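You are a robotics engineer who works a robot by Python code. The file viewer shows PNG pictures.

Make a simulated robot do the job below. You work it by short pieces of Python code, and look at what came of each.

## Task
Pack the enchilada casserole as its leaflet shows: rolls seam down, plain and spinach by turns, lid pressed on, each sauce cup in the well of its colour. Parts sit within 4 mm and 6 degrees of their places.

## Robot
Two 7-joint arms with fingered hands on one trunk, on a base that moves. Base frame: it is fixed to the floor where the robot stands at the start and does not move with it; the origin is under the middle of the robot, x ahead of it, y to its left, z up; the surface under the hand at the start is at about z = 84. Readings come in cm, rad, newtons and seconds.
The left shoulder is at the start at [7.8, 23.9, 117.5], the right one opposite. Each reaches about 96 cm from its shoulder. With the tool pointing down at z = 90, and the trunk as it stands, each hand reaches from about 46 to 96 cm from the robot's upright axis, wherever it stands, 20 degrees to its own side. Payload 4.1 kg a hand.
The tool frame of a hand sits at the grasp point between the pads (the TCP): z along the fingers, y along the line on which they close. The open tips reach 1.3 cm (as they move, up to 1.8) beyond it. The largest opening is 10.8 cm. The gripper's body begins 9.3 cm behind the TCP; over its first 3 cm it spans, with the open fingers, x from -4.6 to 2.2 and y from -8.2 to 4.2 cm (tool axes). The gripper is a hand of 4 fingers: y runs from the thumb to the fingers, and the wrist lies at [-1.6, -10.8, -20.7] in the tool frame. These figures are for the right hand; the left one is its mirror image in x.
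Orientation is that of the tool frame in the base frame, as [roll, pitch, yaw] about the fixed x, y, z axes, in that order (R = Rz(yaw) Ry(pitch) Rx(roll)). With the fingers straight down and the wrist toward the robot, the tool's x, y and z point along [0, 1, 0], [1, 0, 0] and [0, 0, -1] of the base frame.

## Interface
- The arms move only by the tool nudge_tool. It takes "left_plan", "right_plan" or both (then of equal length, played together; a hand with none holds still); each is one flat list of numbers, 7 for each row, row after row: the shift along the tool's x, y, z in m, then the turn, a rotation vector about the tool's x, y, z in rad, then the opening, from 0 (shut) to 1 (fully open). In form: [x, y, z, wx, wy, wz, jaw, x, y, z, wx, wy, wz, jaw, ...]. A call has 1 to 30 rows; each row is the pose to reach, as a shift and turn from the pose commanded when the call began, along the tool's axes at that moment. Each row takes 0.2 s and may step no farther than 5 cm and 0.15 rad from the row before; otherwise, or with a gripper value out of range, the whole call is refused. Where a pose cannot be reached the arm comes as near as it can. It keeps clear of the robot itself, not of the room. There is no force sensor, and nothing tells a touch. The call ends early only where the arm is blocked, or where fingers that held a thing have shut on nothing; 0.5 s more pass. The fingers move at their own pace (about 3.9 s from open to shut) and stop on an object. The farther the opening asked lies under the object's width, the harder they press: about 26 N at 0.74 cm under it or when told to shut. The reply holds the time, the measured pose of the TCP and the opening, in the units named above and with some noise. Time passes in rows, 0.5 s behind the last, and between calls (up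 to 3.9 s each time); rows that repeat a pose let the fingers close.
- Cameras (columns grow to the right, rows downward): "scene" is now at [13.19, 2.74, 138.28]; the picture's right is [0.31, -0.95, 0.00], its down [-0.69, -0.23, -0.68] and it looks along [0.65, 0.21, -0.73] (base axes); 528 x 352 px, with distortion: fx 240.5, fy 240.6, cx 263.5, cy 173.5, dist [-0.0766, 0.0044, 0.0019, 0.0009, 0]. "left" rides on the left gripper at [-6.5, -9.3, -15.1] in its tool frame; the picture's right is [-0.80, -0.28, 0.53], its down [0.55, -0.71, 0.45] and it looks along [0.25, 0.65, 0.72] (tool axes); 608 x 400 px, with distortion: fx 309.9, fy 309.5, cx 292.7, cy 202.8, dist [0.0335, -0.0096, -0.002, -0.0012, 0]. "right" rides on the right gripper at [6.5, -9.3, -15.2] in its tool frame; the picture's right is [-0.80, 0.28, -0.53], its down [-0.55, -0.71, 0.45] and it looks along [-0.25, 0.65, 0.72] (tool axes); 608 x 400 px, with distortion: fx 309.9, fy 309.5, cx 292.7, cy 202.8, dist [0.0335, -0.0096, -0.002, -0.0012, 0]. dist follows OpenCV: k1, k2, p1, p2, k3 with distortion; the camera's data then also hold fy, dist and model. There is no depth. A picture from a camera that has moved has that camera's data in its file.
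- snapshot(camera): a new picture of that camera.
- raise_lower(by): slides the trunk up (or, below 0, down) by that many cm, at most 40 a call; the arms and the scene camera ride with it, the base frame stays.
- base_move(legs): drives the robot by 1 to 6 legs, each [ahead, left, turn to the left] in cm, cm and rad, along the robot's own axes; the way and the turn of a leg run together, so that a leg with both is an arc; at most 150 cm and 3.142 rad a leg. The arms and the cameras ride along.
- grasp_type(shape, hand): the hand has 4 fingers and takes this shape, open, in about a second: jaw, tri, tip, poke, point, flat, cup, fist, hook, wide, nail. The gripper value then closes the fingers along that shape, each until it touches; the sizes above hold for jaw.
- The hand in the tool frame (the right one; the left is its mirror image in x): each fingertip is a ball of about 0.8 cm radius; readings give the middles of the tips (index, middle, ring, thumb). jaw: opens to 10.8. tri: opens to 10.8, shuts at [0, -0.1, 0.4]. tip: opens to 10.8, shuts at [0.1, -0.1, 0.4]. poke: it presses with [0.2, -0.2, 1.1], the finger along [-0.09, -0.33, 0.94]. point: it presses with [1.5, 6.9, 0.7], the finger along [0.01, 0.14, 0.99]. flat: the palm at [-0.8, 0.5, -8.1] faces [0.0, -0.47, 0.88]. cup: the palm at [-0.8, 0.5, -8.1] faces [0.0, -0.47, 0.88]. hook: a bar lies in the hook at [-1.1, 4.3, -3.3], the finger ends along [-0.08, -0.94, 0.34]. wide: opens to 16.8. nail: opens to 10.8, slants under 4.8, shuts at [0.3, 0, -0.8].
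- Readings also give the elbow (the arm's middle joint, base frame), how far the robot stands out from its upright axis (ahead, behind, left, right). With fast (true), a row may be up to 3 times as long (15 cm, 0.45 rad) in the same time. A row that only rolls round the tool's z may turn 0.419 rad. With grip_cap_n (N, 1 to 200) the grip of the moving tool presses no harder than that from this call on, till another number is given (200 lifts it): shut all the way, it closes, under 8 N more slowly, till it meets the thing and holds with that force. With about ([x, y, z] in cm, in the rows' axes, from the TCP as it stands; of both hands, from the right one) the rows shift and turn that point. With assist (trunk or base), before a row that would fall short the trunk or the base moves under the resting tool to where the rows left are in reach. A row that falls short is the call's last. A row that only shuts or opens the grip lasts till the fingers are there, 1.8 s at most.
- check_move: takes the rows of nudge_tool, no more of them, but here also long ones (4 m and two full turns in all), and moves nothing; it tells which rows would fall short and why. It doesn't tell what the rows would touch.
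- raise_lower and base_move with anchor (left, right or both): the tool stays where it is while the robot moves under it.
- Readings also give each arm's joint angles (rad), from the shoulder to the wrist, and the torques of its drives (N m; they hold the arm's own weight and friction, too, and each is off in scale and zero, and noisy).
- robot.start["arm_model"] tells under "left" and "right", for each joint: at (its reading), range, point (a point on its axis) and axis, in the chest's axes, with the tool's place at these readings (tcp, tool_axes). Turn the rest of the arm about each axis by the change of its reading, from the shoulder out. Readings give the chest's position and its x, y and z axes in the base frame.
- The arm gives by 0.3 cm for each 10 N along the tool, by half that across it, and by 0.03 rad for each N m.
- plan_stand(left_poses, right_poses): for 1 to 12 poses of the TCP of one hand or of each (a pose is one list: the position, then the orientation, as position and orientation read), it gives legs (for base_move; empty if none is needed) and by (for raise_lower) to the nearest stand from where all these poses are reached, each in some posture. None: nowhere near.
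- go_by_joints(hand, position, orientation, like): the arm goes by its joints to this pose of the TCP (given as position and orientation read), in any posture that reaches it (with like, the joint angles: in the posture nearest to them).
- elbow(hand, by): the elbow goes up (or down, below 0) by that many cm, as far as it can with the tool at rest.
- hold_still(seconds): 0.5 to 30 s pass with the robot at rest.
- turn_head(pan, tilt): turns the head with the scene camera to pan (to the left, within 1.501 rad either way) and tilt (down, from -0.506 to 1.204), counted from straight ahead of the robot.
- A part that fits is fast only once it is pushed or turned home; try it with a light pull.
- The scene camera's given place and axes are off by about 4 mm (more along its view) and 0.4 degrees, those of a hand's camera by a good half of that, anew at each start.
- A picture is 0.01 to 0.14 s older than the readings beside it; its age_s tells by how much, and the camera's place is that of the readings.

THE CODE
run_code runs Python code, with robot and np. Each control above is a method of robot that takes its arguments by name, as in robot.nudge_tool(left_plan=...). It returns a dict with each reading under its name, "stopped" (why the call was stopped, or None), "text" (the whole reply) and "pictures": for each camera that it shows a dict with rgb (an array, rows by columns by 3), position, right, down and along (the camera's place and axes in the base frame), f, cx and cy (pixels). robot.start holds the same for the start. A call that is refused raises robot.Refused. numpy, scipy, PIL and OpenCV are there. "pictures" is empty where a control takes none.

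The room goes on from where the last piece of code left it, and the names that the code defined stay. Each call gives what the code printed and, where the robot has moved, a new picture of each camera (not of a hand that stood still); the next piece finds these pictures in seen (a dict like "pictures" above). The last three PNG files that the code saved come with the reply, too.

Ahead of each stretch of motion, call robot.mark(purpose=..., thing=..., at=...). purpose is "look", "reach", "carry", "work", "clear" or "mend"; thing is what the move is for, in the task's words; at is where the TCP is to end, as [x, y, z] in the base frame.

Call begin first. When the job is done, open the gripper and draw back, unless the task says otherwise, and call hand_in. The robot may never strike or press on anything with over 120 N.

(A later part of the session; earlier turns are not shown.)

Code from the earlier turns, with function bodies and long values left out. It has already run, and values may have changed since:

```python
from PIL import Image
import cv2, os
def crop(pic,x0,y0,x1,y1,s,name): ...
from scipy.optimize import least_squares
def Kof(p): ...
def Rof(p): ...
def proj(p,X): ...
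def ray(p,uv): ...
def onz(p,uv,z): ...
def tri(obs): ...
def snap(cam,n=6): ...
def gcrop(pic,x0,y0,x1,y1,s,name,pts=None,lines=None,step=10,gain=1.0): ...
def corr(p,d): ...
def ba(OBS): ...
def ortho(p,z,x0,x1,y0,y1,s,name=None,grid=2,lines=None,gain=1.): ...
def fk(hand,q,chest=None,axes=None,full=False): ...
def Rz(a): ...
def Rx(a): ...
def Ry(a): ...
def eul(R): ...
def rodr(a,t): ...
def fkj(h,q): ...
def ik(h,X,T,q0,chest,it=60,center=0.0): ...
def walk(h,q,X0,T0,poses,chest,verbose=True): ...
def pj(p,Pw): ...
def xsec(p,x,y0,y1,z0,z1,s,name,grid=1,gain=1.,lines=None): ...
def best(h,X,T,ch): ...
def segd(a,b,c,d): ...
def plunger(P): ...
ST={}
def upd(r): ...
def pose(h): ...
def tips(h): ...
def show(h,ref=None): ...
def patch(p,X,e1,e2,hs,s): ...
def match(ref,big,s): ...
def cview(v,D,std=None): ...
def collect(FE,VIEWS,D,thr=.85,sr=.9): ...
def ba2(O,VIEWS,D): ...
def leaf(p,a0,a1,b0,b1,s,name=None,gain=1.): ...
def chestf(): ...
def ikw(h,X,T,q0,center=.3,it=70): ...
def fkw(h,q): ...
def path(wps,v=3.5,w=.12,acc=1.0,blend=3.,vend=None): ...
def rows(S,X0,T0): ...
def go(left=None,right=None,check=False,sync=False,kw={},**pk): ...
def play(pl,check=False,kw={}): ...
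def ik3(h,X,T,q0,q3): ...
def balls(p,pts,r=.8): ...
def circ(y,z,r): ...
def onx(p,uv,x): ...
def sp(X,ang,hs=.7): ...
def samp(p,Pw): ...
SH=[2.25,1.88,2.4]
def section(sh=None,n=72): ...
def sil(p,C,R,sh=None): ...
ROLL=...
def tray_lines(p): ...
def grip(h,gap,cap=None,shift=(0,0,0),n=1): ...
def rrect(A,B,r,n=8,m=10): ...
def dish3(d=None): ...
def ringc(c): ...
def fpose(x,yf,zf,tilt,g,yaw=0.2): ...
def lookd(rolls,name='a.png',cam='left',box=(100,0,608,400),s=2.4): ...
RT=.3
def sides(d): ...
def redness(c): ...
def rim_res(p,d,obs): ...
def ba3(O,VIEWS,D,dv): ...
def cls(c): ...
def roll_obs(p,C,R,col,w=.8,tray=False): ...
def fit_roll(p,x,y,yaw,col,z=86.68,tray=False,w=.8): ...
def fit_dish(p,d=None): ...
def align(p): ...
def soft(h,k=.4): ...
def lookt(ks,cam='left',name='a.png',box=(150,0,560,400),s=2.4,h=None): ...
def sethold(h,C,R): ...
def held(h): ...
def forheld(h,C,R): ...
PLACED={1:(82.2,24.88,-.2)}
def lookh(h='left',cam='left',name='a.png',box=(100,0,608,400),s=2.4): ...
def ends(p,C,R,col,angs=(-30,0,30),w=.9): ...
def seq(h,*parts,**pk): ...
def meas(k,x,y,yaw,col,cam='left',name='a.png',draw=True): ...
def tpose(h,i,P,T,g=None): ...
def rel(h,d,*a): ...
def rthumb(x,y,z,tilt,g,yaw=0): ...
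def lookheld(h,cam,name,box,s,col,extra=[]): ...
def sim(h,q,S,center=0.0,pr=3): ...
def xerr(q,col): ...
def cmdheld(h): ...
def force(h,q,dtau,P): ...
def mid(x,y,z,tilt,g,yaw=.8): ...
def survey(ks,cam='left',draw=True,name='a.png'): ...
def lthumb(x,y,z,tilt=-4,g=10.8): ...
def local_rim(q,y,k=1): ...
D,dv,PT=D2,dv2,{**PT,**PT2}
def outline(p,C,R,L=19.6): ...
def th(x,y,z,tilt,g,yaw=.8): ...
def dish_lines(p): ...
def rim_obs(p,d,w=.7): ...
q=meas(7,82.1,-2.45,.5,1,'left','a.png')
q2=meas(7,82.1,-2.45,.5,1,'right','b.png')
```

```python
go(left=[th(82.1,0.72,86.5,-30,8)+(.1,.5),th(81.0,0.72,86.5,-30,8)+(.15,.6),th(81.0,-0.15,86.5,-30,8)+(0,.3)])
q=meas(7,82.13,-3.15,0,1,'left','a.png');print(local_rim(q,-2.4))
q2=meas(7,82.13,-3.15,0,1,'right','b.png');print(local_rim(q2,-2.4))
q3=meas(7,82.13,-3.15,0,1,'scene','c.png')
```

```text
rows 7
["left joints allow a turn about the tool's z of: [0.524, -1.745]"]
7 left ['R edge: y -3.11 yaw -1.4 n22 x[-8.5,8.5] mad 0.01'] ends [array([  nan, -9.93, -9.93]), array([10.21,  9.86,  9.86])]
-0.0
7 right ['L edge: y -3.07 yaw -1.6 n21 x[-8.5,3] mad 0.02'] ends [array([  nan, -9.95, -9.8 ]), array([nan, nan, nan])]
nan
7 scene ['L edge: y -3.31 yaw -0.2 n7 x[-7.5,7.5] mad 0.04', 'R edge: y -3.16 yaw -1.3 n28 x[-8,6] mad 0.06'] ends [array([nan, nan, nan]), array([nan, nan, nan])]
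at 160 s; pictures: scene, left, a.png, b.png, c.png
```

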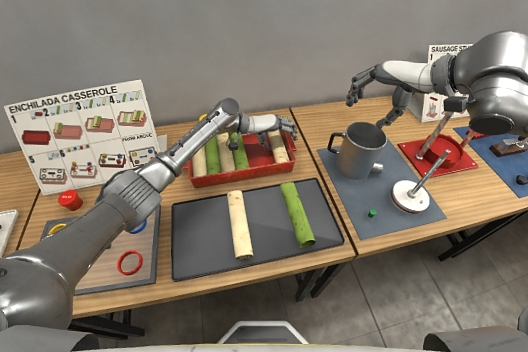

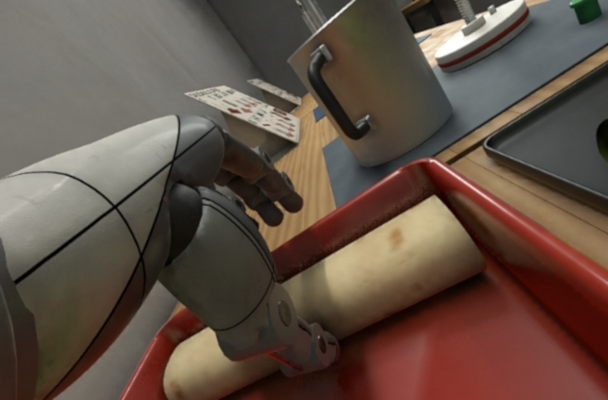

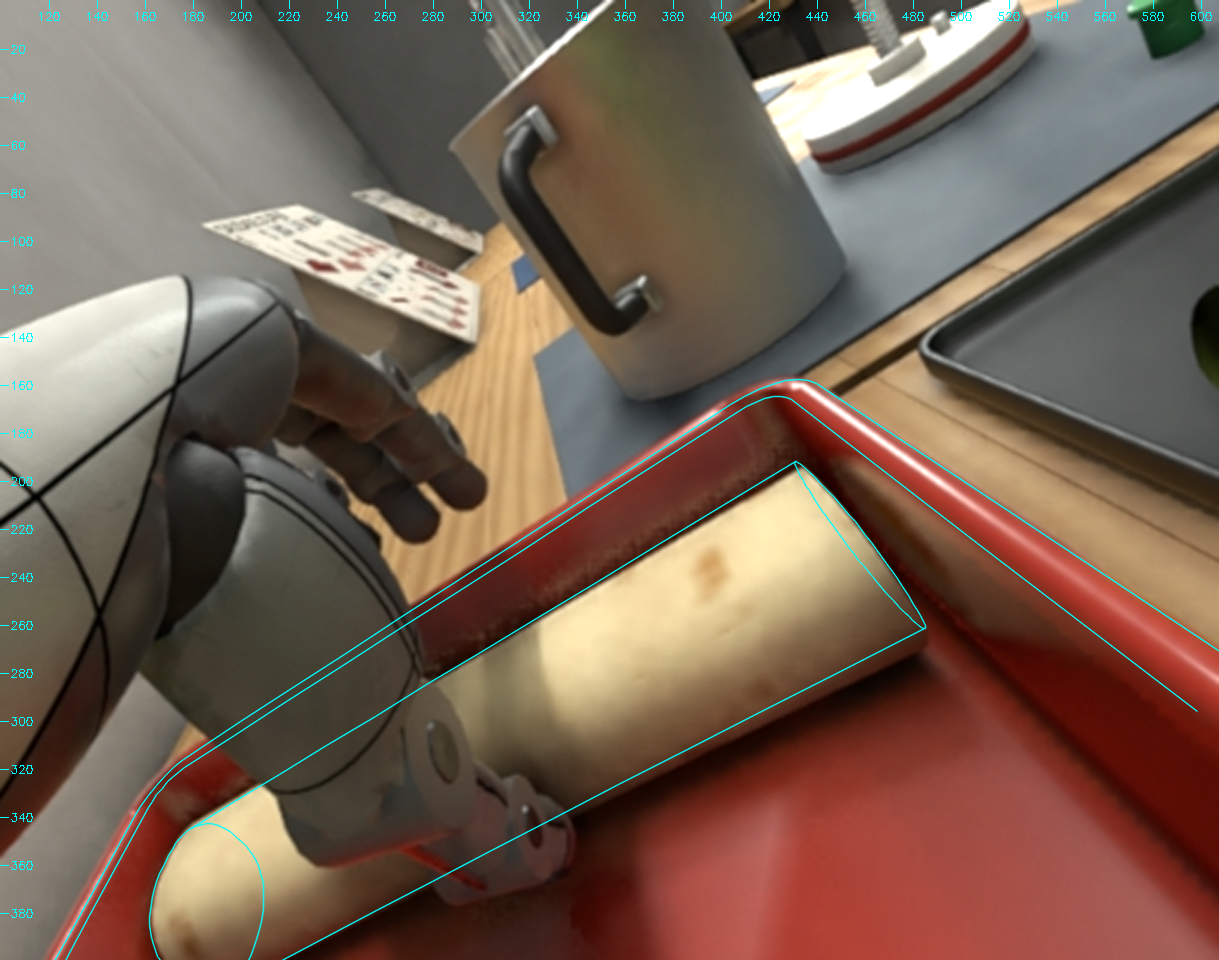

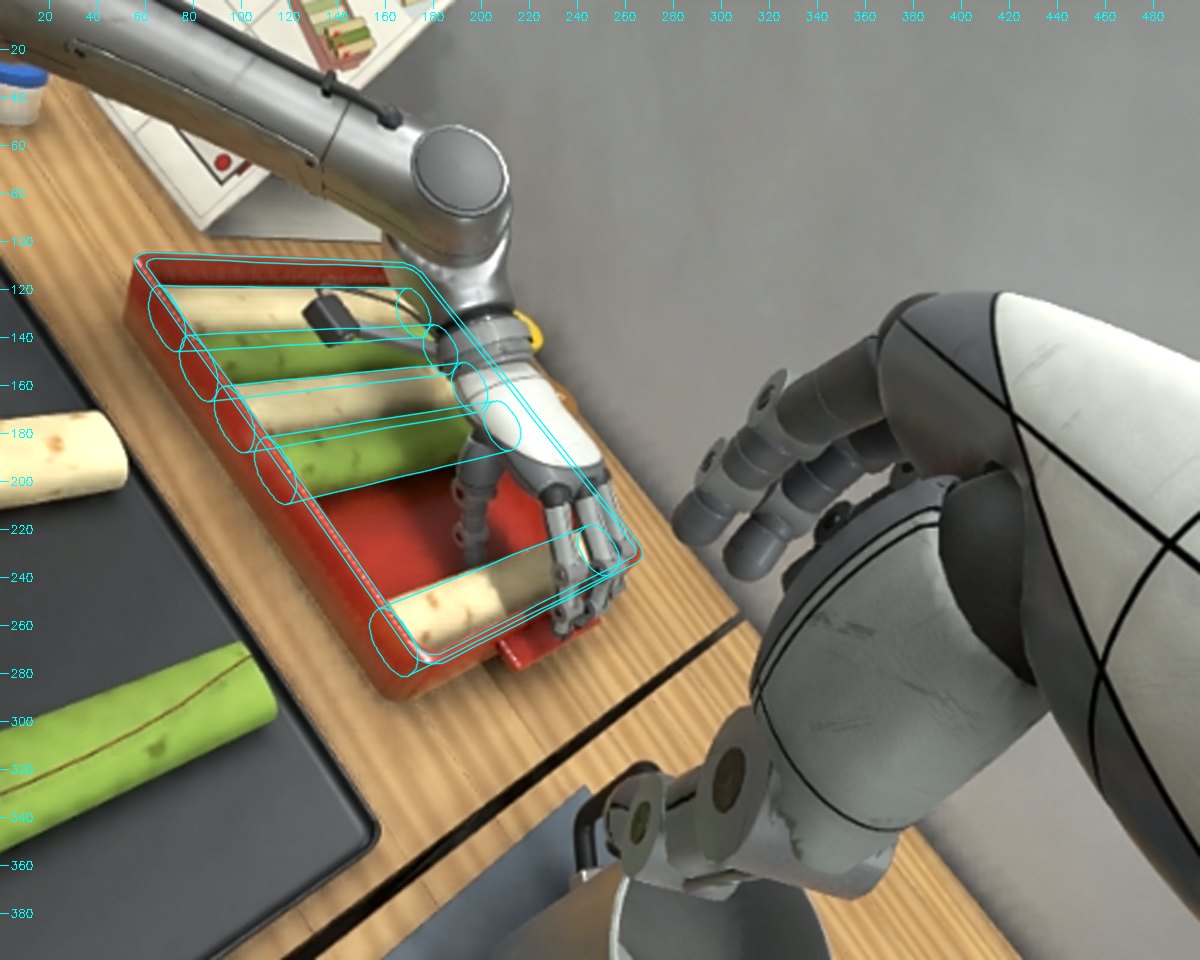

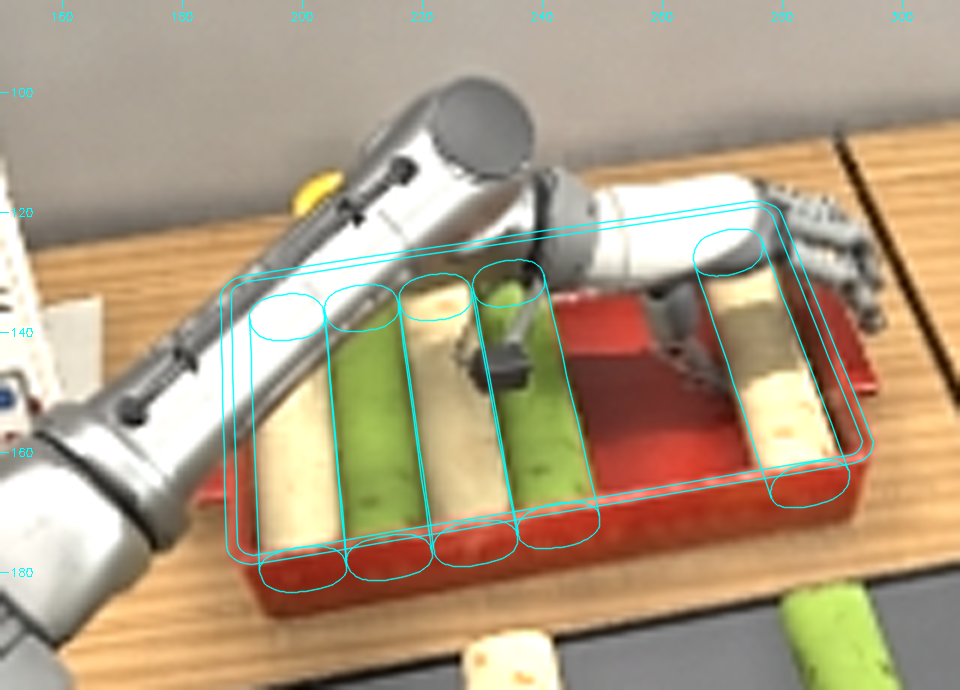

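```python
go(left=[th(81.0,-0.29,86.5,-30,8)+(0,.3)])
q=meas(7,82.13,-3.2,-.7,1,'left',draw=False)
PLACED[7]=(82.12,-3.22,-.7)
x,y,yaw=ROLL[4]
robot.mark(purpose='reach',thing='last plain roll on the tray',at=[x,y,86.6])
go(left=[th(81.0,0.9,87.2,-30,8)+(.6,),th(80.5,2.2,92.6,-24,7.4)+(2.,),mid(68,8,95.0,-10,6.4)+(4,),mid(x-.35,y,90.5,-2,5.6,yaw+1)])
show('left')
q=lookt([4])
q2=survey([1,2,3,4,7],'right',name='b.png')
q3=survey([1,2,3,4,7],'scene',name='c.png')
```

```text
rows 1
["left joints allow a turn about the tool's z of: [0.524, -1.745]"]
7 left ['R edge: y -3.28 yaw -0.4 n22 x[-8.5,8.5] mad 0.01'] ends [array([-9.93, -9.93, -9.94]), array([ nan, 9.79, 9.83])]
rows 18
["left joints allow a turn about the tool's z of: [4.538, -1.92]"]
left t 164.3 X [54.17 15.04 90.66] rot [-1.98 -0.01  0.63] gap 5.65 
  q [0.482, 0.773, -0.888, 2.361, 0.906, -1.175, -0.007] elbow [45.65, 58.74, 103.95] 
  tau [13.23, 7.3, 8.15, 5.71, -0.69, 0.85, 0.17] chest [10.78, 17.66, 127.85] 
  tips [[-0.77, 3.56, 0.42], [0.94, 3.6, 0.33], [2.84, 3.66, -0.06], [0.44, -3.72, 0.31]]
4 ['L edge: y 14.94 yaw -1.5 n8 x[1.5,8.5] mad 0.01', 'R edge: y 14.83 yaw -0.6 n26 x[-8.5,4] mad 0.01']
rim obs [47  0 36  0]
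1 slot 24.84 ['L edge: y 24.71 yaw 0.7 n35 x['] dx near [ 0.05 -0.08   nan] far [ 0.   -0.01   nan]
2 slot 20.17 ['L edge: y 20.38 yaw 1.6 n7 x[-'] dx near [nan nan nan] far [nan nan nan]
3 slot 15.50 ['L edge: y 15.53 yaw 0.4 n25 x['] dx near [ 0.05 -0.07  0.08] far [-0.23 -0.24 -0.12]
4 slot 10.83 ['L edge: y 11.12 yaw 1.1 n10 x['] dx near [nan nan nan] far [nan nan nan]
7 slot -3.18 ['L edge: y -3.30 yaw -0.2 n29 x'] dx near [  nan -0.06  0.07] far [-0.01 -0.14 -0.14]
rim obs [50  0 13 17]
1 slot 24.84 ['L edge: y 24.68 yaw -0.8 n5 x[', 'R edge: y 24.73 yaw 0.5 n7 x[-'] dx near [nan nan nan] far [nan nan nan]
2 slot 20.17 ['L edge: y 20.15 yaw 0.5 n8 x[-', 'R edge: y 20.13 yaw 0.3 n6 x[-'] dx near [nan nan nan] far [nan nan nan]
3 slot 15.50 ['L edge: y 15.58 yaw 0.3 n6 x[-', 'R edge: y 15.46 yaw 0.6 n8 x[-'] dx near [nan nan nan] far [nan nan nan]
4 slot 10.83 ['L edge: y 10.94 yaw 0.6 n6 x[-'] dx near [nan nan nan] far [nan nan nan]
7 slot -3.18 ['R edge: y -3.24 yaw 0.0 n28 x['] dx near [nan nan nan] far [-0.47   nan   nan]
at 164 s; pictures: scene, left, a.png, b.png, c.png
```

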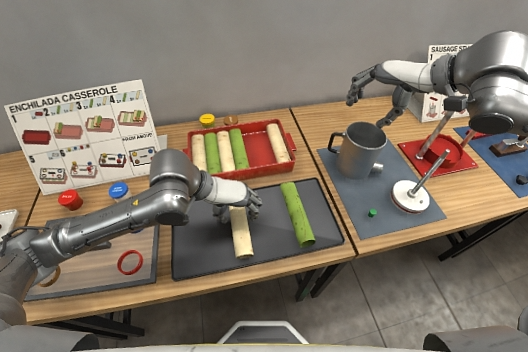

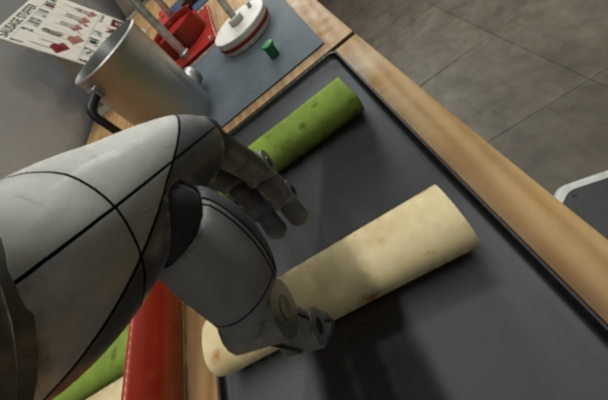

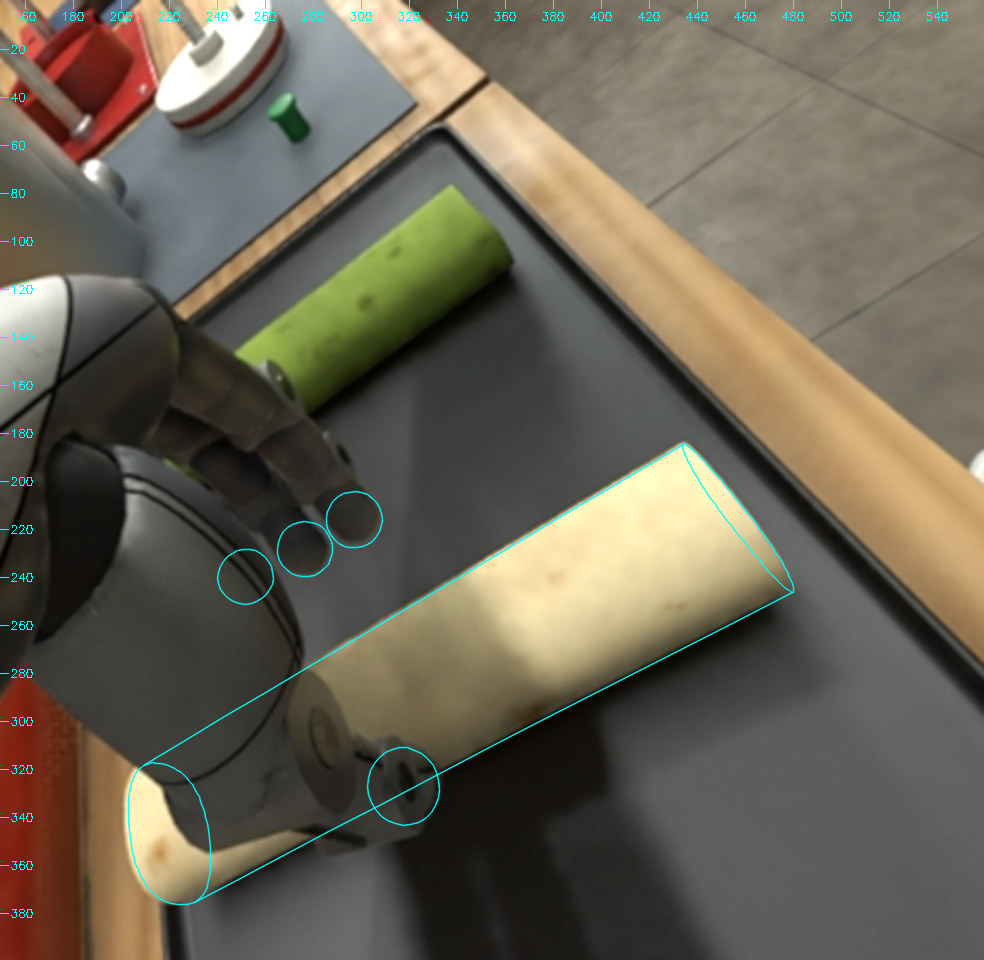

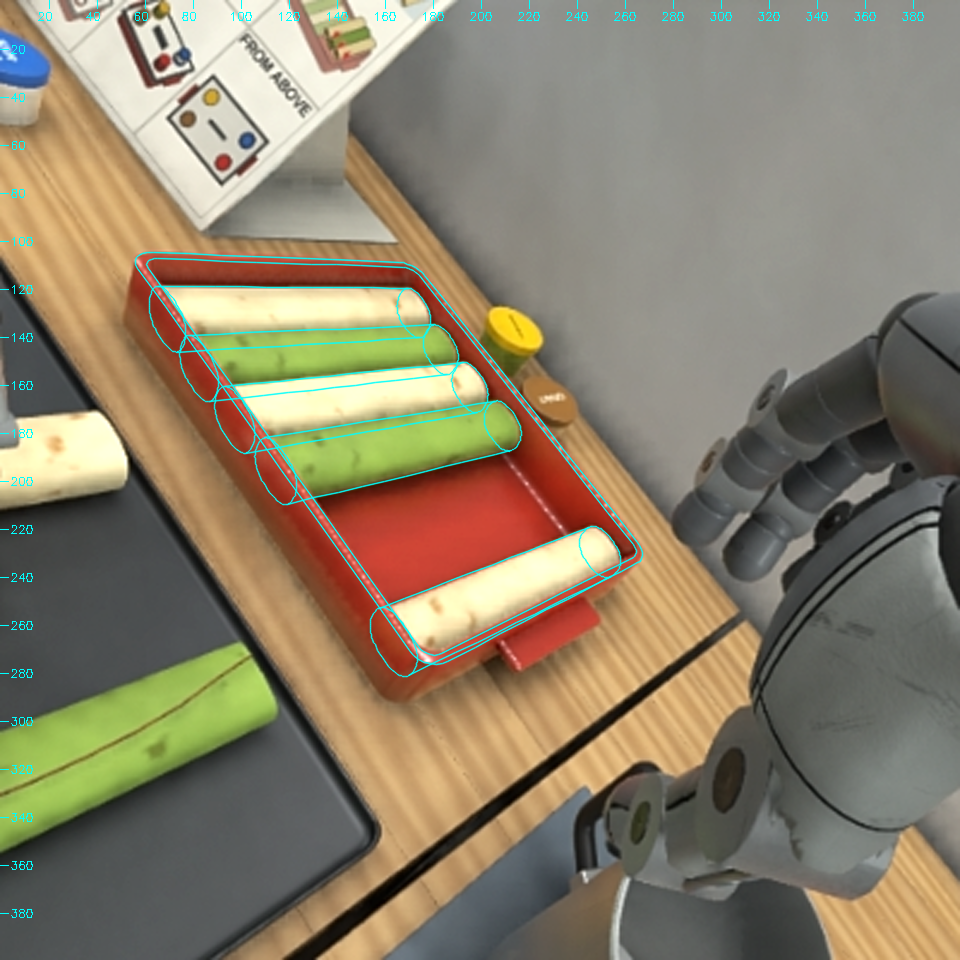

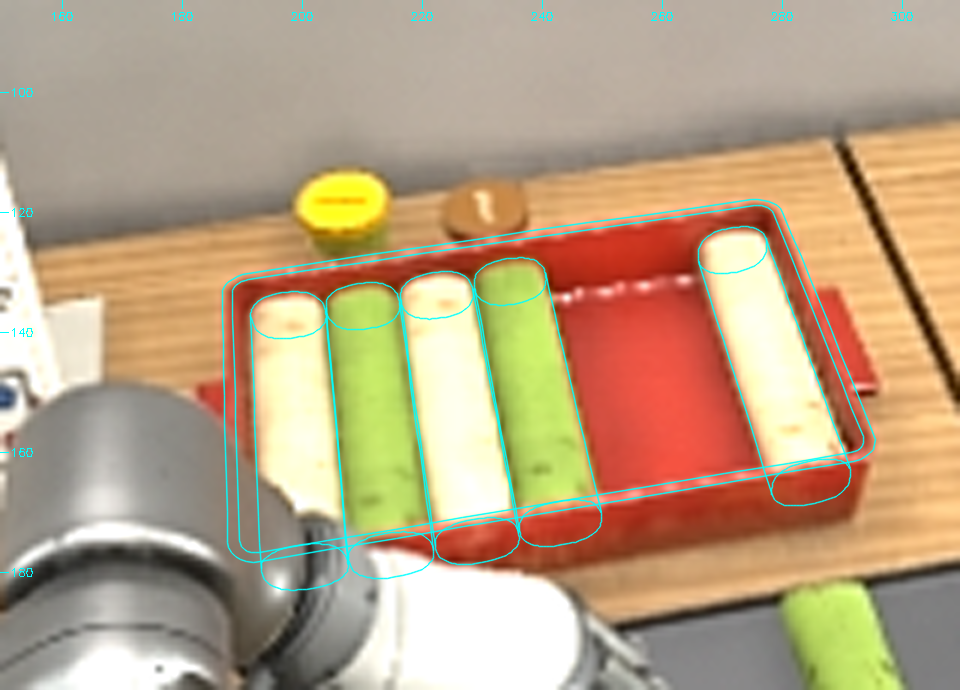

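```python
PLACED[7]=(82.10,-3.28,-.3)
print(ends(q,(x,14.86,86.3),Rz(-.6),1),SH)
ROLL[4]=[54.82,14.87,-.6];x,y,yaw=ROLL[4]
play({'left':seq('left',[mid(x-.35,y,86.5,-2,5.3,yaw+1)],('g',0,1))},kw=dict(grip_cap_n=14))
show('left');print(tips('left'))
q=lookt([4]);print(ends(q,(x,y,86.3),Rz(yaw),1))
```

```text
[array([-9.88, -9.87, -9.87]), array([  nan, 10.02, 10.04])] [2.25, 1.88, 2.4]
rows 5
["left joints allow a turn about the tool's z of: [4.538, -2.094]"]
left t 166.9 X [54.14 14.9  86.9 ] rot [-1.98 -0.01  0.63] gap 4.13 
  q [0.424, 0.742, -0.916, 2.288, 0.853, -1.124, -0.077] elbow [43.91, 58.61, 102.02] 
  tau [11.89, 5.93, 7.74, 6.38, -0.8, 0.93, 0.19] chest [10.77, 17.66, 127.89] 
  tips [[-0.77, 2.72, 0.47], [1.03, 2.88, 0.4], [2.7, 2.88, 0.04], [0.2, -2.89, 0.27]]
[[53.4  12.16 86.52]
 [55.2  12.02 86.6 ]
 [56.87 12.05 86.96]
 [54.31 17.78 86.53]]
4 ['L edge: y 14.93 yaw -0.2 n5 x[-4,8.5] mad 0.00', 'R edge: y 14.92 yaw -0.4 n19 x[-8.5,8.5] mad 0.01']
[array([-9.82, -9.83, -9.85]), array([9.82, 9.92, 9.99])]
at 167 s; pictures: scene, left, a.png
```

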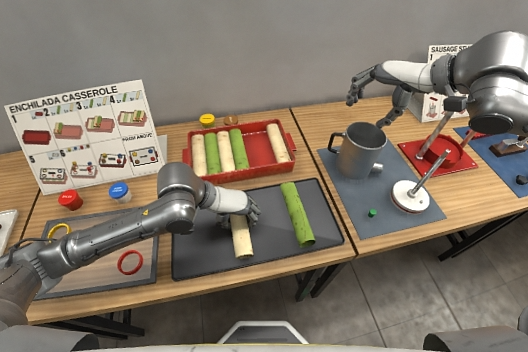

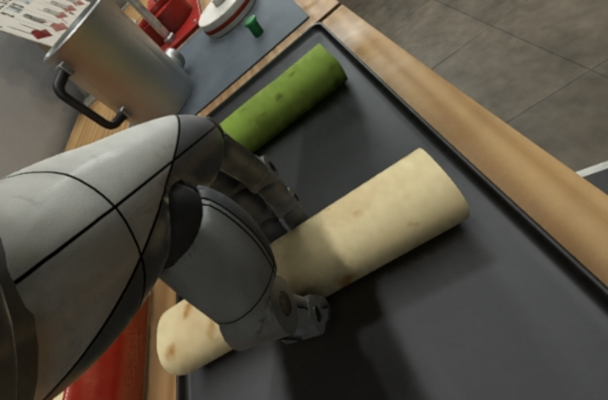

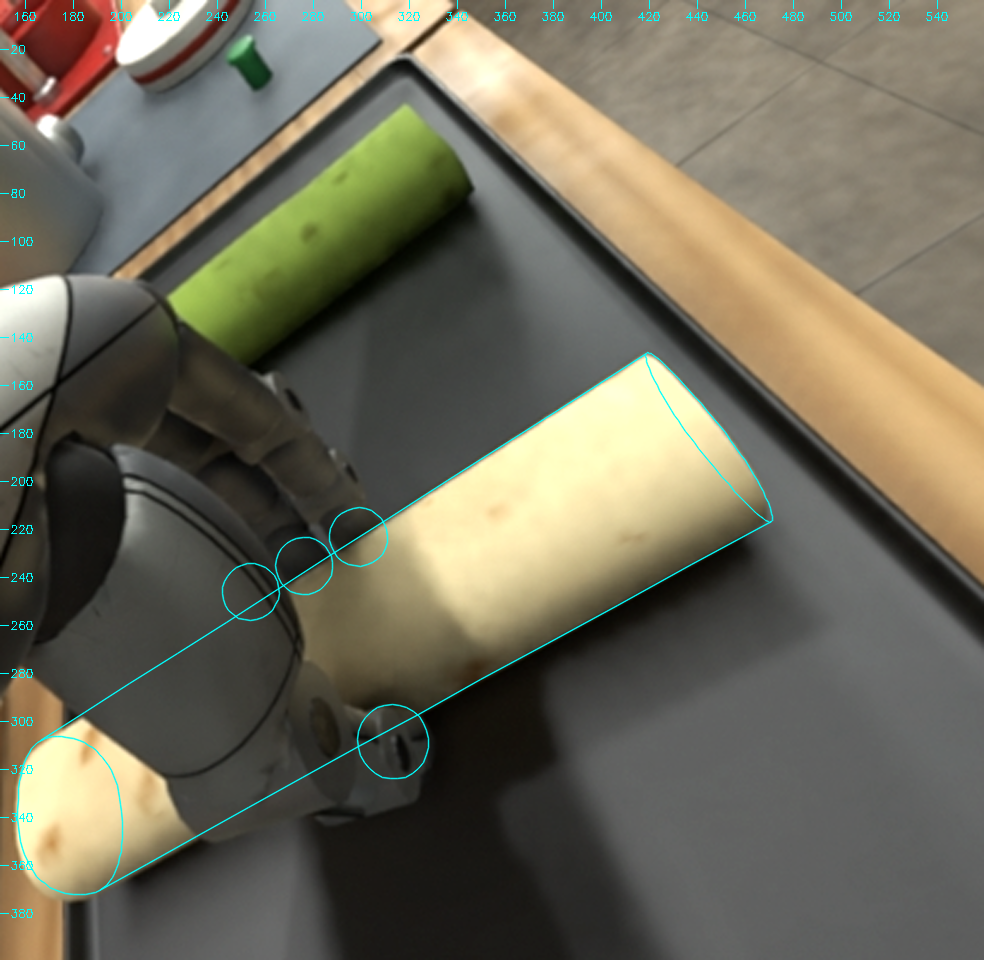

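```python
sethold('left',(54.87,14.92,86.3),Rz(-.4))
robot.mark(purpose='carry',thing='plain roll to the fifth place in the dish',at=[81.4,3.9,87.3])
R0=Rz(.25)
go(left=[forheld('left',(54.9,14.9,88.5),Rz(-.4))+(1,1.2),forheld('left',(55.6,14.6,93.8),Rz(-.4))+(2.5,2.2),forheld('left',(70,8,94.8),Rz(0))+(4,),forheld('left',(82.1,3.9,94.3),R0)+(2,),forheld('left',(82.1,3.9,92.2),R0)])
show('left')
q=lookh();dx=xerr(q,1);print(dx,held('left')[0]);C,R=held('left');print(fit_roll(align(q),C[0],C[1],.25,1,C[2]))
q2=align(corr(snap('right',4),D['right']));gcrop(q2,100,100,300,300,5,'b.png',lines=dish_lines(q2)[:2]+outline(q2,*held('left'),19.85),step=20,gain=1.2)
q3=align(corr(snap('scene',4),D['scene']));gcrop(q3,170,80,310,190,7,'c.png',lines=dish_lines(q3)[:2]+outline(q3,*held('left'),19.85),step=20,gain=1.2)
print(ends(q2,C,R,1),ends(q3,C,R,1))
```

```text
rows 18
["left joints allow a turn about the tool's z of: [0.698, -2.967]"]
left t 171.0 X [81.29  3.9  92.79] rot [-1.87 -0.02  1.32] gap 4.06 
  q [1.007, 0.445, -0.829, 1.319, 1.344, -1.121, -0.531] elbow [58.48, 40.54, 111.55] 
  tau [25.26, 6.74, 9.66, 5.03, -0.4, 1.02, 0.19] chest [10.89, 17.57, 127.88] 
  tips [[-0.89, 2.71, 0.37], [1.03, 2.88, 0.4], [2.67, 2.83, 0.13], [0.22, -2.91, 0.32]]
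dish (array([82.02, 10.8 ,  0.36]), array([ 4, 20,  0, 18]))
ends [array([-9.82, -9.81, -9.88]), array([ 9.88,  9.98, 10.09])]
-0.009404275190448175 [82.02  3.93 92.19]
['L edge: y 4.04 yaw 0.9 n15 x[-7,8.5] mad 0.01']
[array([-9.82, -9.75, -9.65]), array([nan, nan, nan])] [array([-10.18, -10.11, -10.06]), array([nan, nan, nan])]
at 171 s; pictures: scene, left, a.png, b.png, c.png
```

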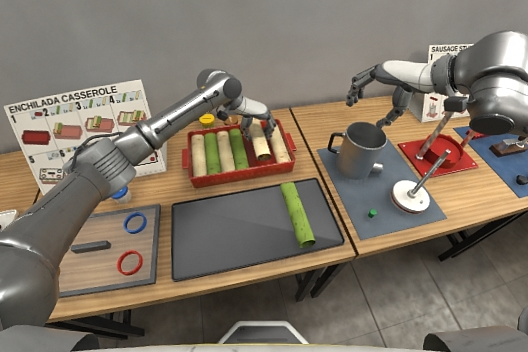

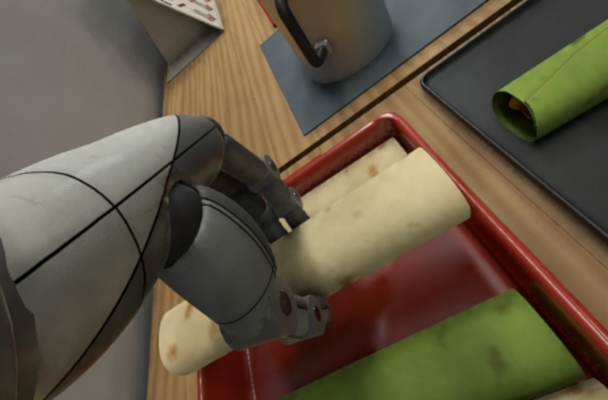

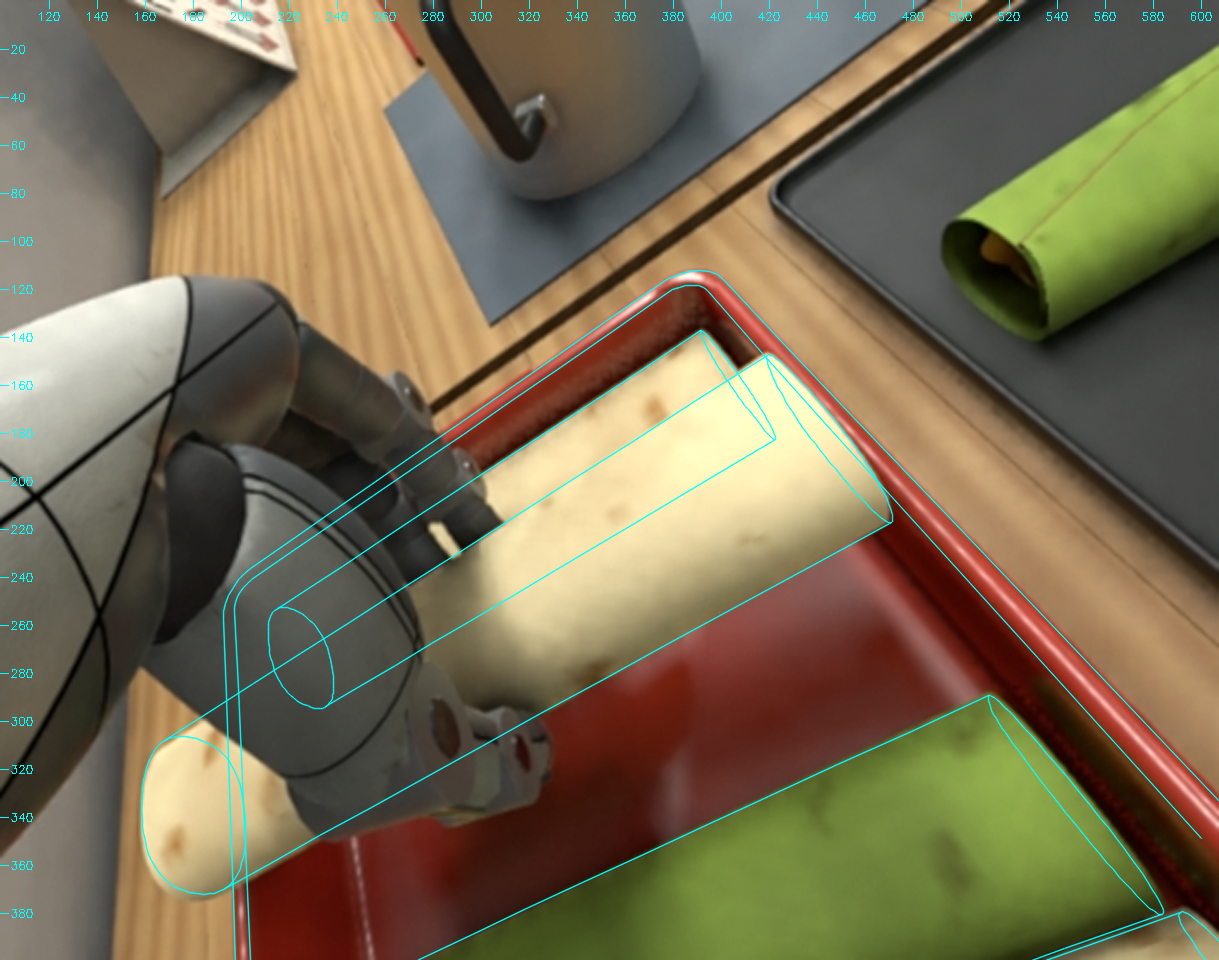

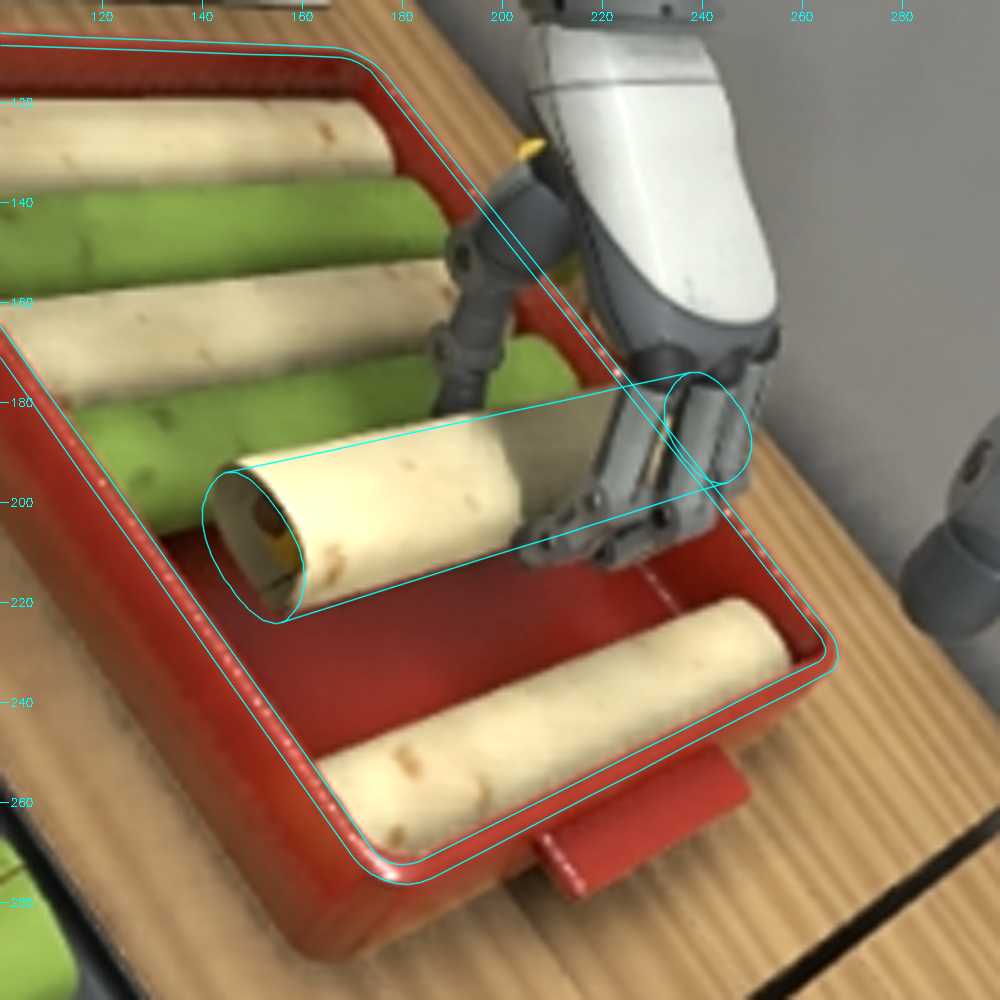

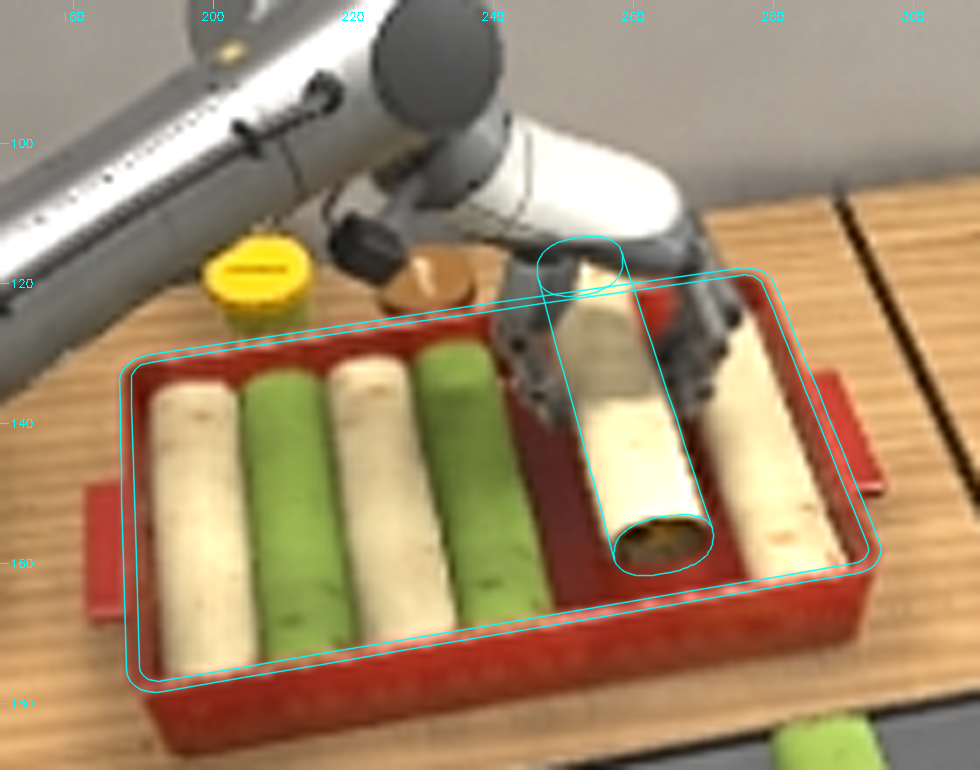

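```python
def xs2(q,x,y0,y1,z0,z1,s,name,curves=[],gain=1.3):
    ys=np.arange(y1,y0,-1/s);zs=np.arange(z1,z0,-1/s)
    Y,Z=np.meshgrid(ys,zs);c,ok=samp(q,np.stack([np.full_like(Y,x),Y,Z],-1))
    im=np.clip(c*gain,0,255).astype(np.uint8).copy()
    f=lambda y,z:(int(round((y1-y)*s)),int(round((z1-z)*s)))
    for y in range(int(np.ceil(y0)),int(y1)+1):
        cv2.putText(im,str(y),(f(y,0)[0]-6,14),0,.4,(0,255,255),1)
        for z in range(int(np.ceil(z0)),int(z1)+1): cv2.circle(im,f(y,z),1,(0,255,255),-1)
    for z in range(int(np.ceil(z0)),int(z1)+1): cv2.putText(im,str(z),(2,f(0,z)[1]+4),0,.4,(0,255,255),1)
    for cu in curves: cv2.polylines(im,[np.array([f(*p) for p in cu],np.int32)],True,(255,255,0),1,cv2.LINE_AA)
    Image.fromarray(im).save(name)
tt=np.linspace(0,2*np.pi,60)
prof=lambda y,z:np.c_[y+2.275*np.sign(np.cos(tt))*abs(np.cos(tt))**(2/2.4),z+1.88*np.sign(np.sin(tt))*abs(np.sin(tt))**(2/2.4)]
circ=lambda y,z,r=.8:np.c_[y+r*np.cos(tt),z+r*np.sin(tt)]
tp=tips('left');q3=align(corr(snap('scene',10),D['scene']))
cv=[prof(3.93,92.2),prof(10.94,92.2),prof(-3.28,92.2),circ(*tp[0,1:]),circ(*tp[3,1:])]
xs2(q3,tp[3,0],-7,15,88,101,45,'a.png',cv)
xs2(q3,tp[0,0],-7,15,88,101,45,'b.png',cv)
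xs2(align(q),tp[3,0],-7,15,88,101,45,'c.png',cv,1.8)
```

```text
at 171 s; pictures: a.png, b.png, c.png
```

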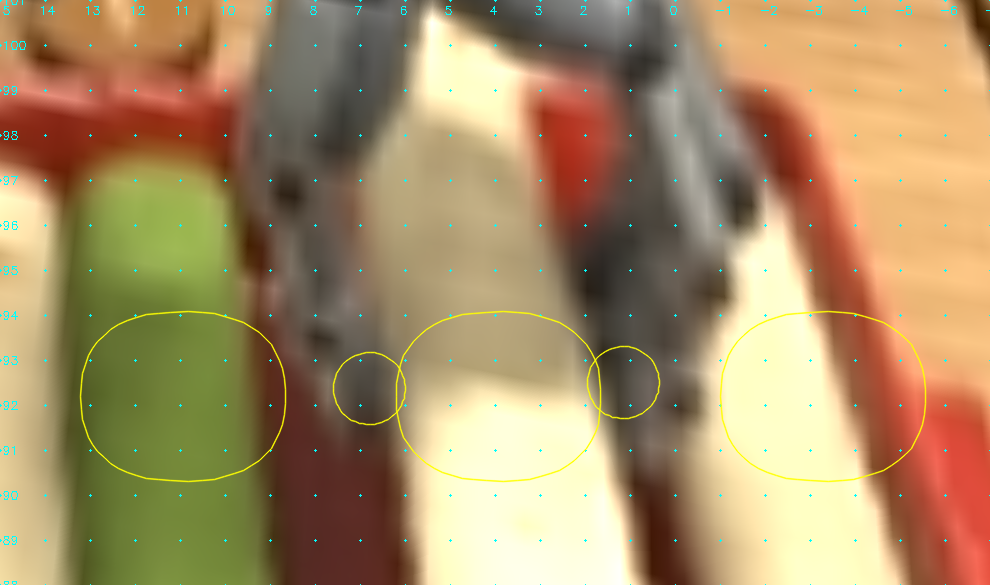

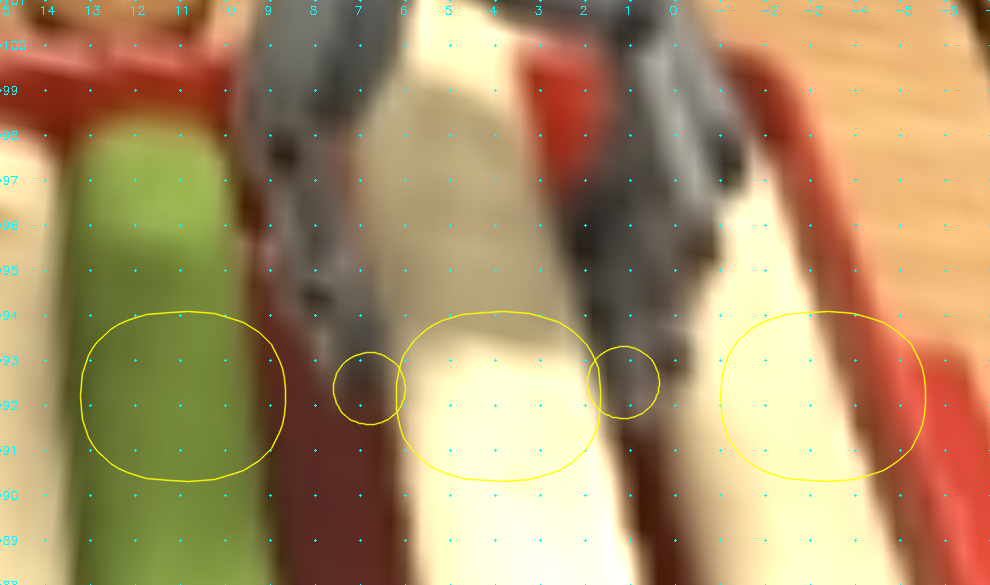

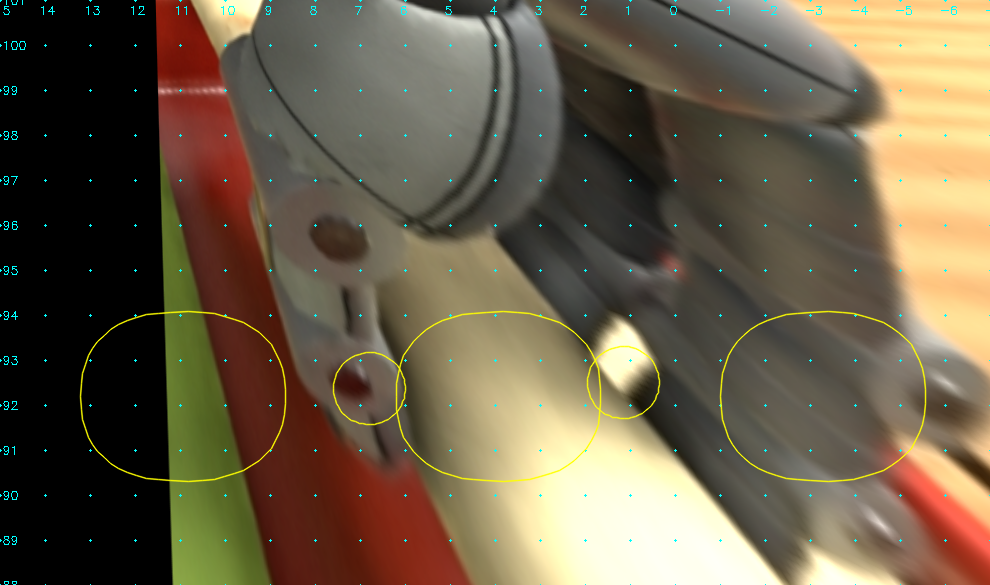

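```python
q2=align(corr(snap('right',8),D['right']));ql=align(corr(snap('left',4),D['left']))
gcrop(q2,175,130,260,225,11,'a.png',lines=balls(q2,tp),step=5,gain=1.4)
gcrop(q3,232,105,284,150,20,'b.png',lines=balls(q3,tp),step=5,gain=1.5)
gcrop(ql,190,110,350,360,4,'c.png',lines=balls(ql,tp),step=10,gain=2)
print(q2['position'],q3['position'],ql['position'])
```

```text
[ 45.93 -16.77 128.29] [ 23.32  14.58 147.72] [ 74.91  13.89 107.66]
at 171 s; pictures: a.png, b.png, c.png
```

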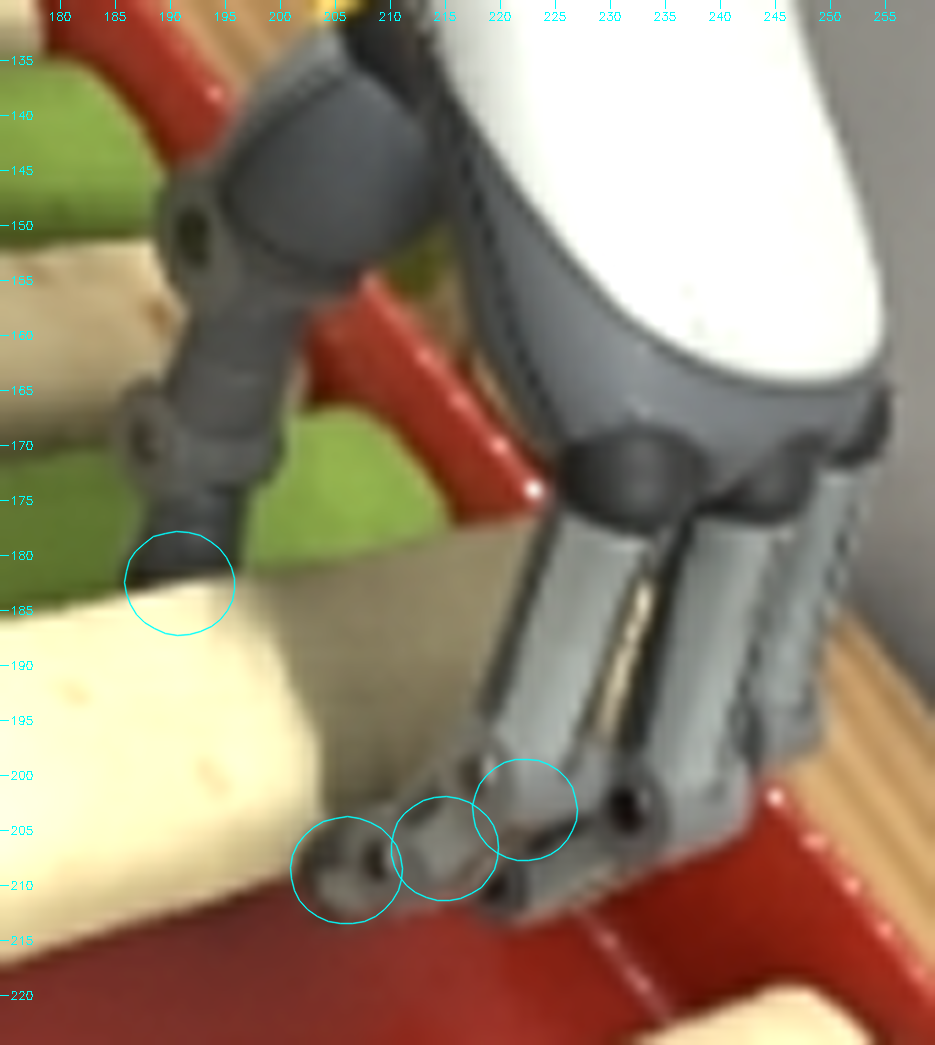

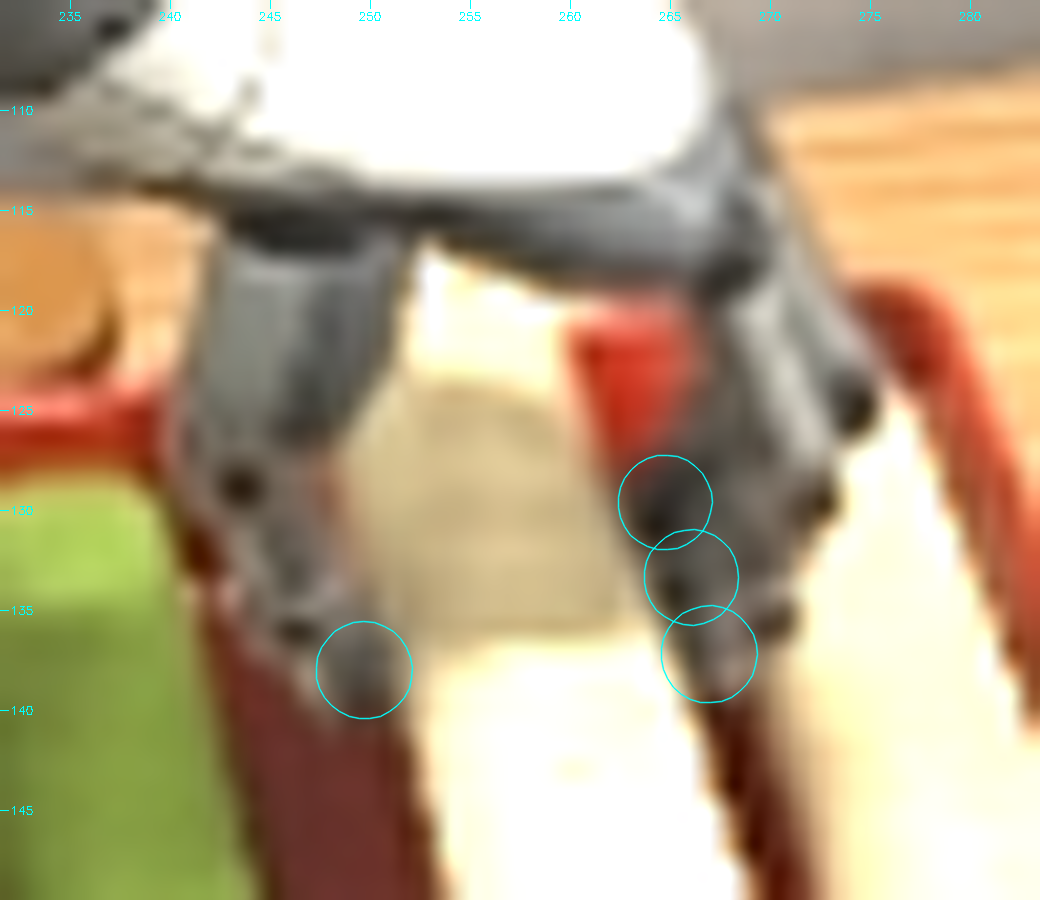

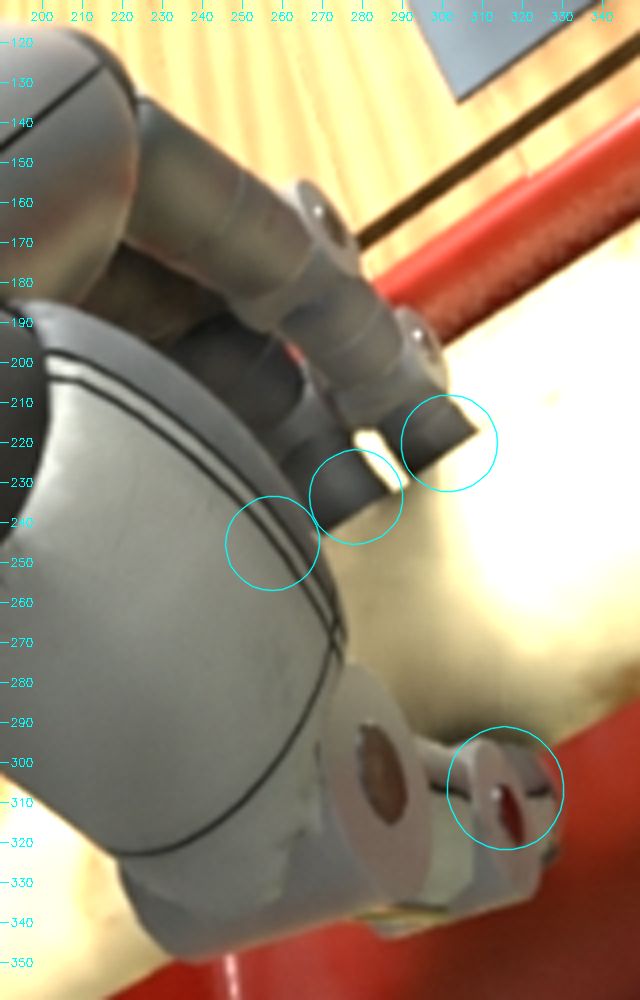

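```python
X,T=pose('left')
for n,o in dict(iDIP=[(q2,(208.7,208)),(ql,(296,196))],iPIP=[(q2,(217.7,199.5)),(ql,(272,165))],tIP=[(q2,(188,169.5)),(ql,(317,313))],tMP=[(q2,(192,150.7)),(ql,(285,303))],mPIP=[(q2,(231.8,203)),(q3,(273,125))]).items():
    P,e=tri(o);print(n,P,T.T@(P-X),e)
print(tp,ST['left_fingertips'])
print([onx(q2,np.array([[220,210.]]),xx) for xx in(81.2,81.5,81.8)],[onx(q2,np.array([[231.8,203.]]),xx) for xx in(81.2,81.5,81.8)])
```

```text
iDIP [79.7   0.42 93.92] [-1.67  3.48 -1.02] [array([ 0.3, -0.1]), array([0.8, 0.1])]
iPIP [79.48 -0.05 96.73] [-1.9   4.04 -3.82] [array([ 0.1, -0. ]), array([0.3, 0. ])]
tIP [80.63  8.06 94.44] [-0.56 -4.11 -1.79] [array([-0.2,  0. ]), array([-0.6, -0.1])]
tMP [80.11  8.8  98.14] [-1.07 -4.75 -5.51] [array([ 0., -0.]), array([0., 0.])]
mPIP [81.94 -1.14 96.23] [ 0.53  5.16 -3.28] [array([-0.4,  0.3]), array([-0. , -0.3])]
[[80.46  1.16 92.51]
 [82.39  1.03 92.48]
 [84.02  1.13 92.75]
 [81.44  6.8  92.38]] [[-0.89, 2.71, 0.37], [1.03, 2.88, 0.4], [2.67, 2.83, 0.13], [0.22, -2.91, 0.32]]
[array([[81.2 , -0.61, 94.08]]), array([[81.5 , -0.47, 93.79]]), array([[81.8 , -0.34, 93.5 ]])] [array([[81.2 , -1.48, 97.  ]]), array([[81.5 , -1.35, 96.73]]), array([[81.8 , -1.22, 96.46]])]
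at 171 s; pictures: none, as the robot has not moved
```

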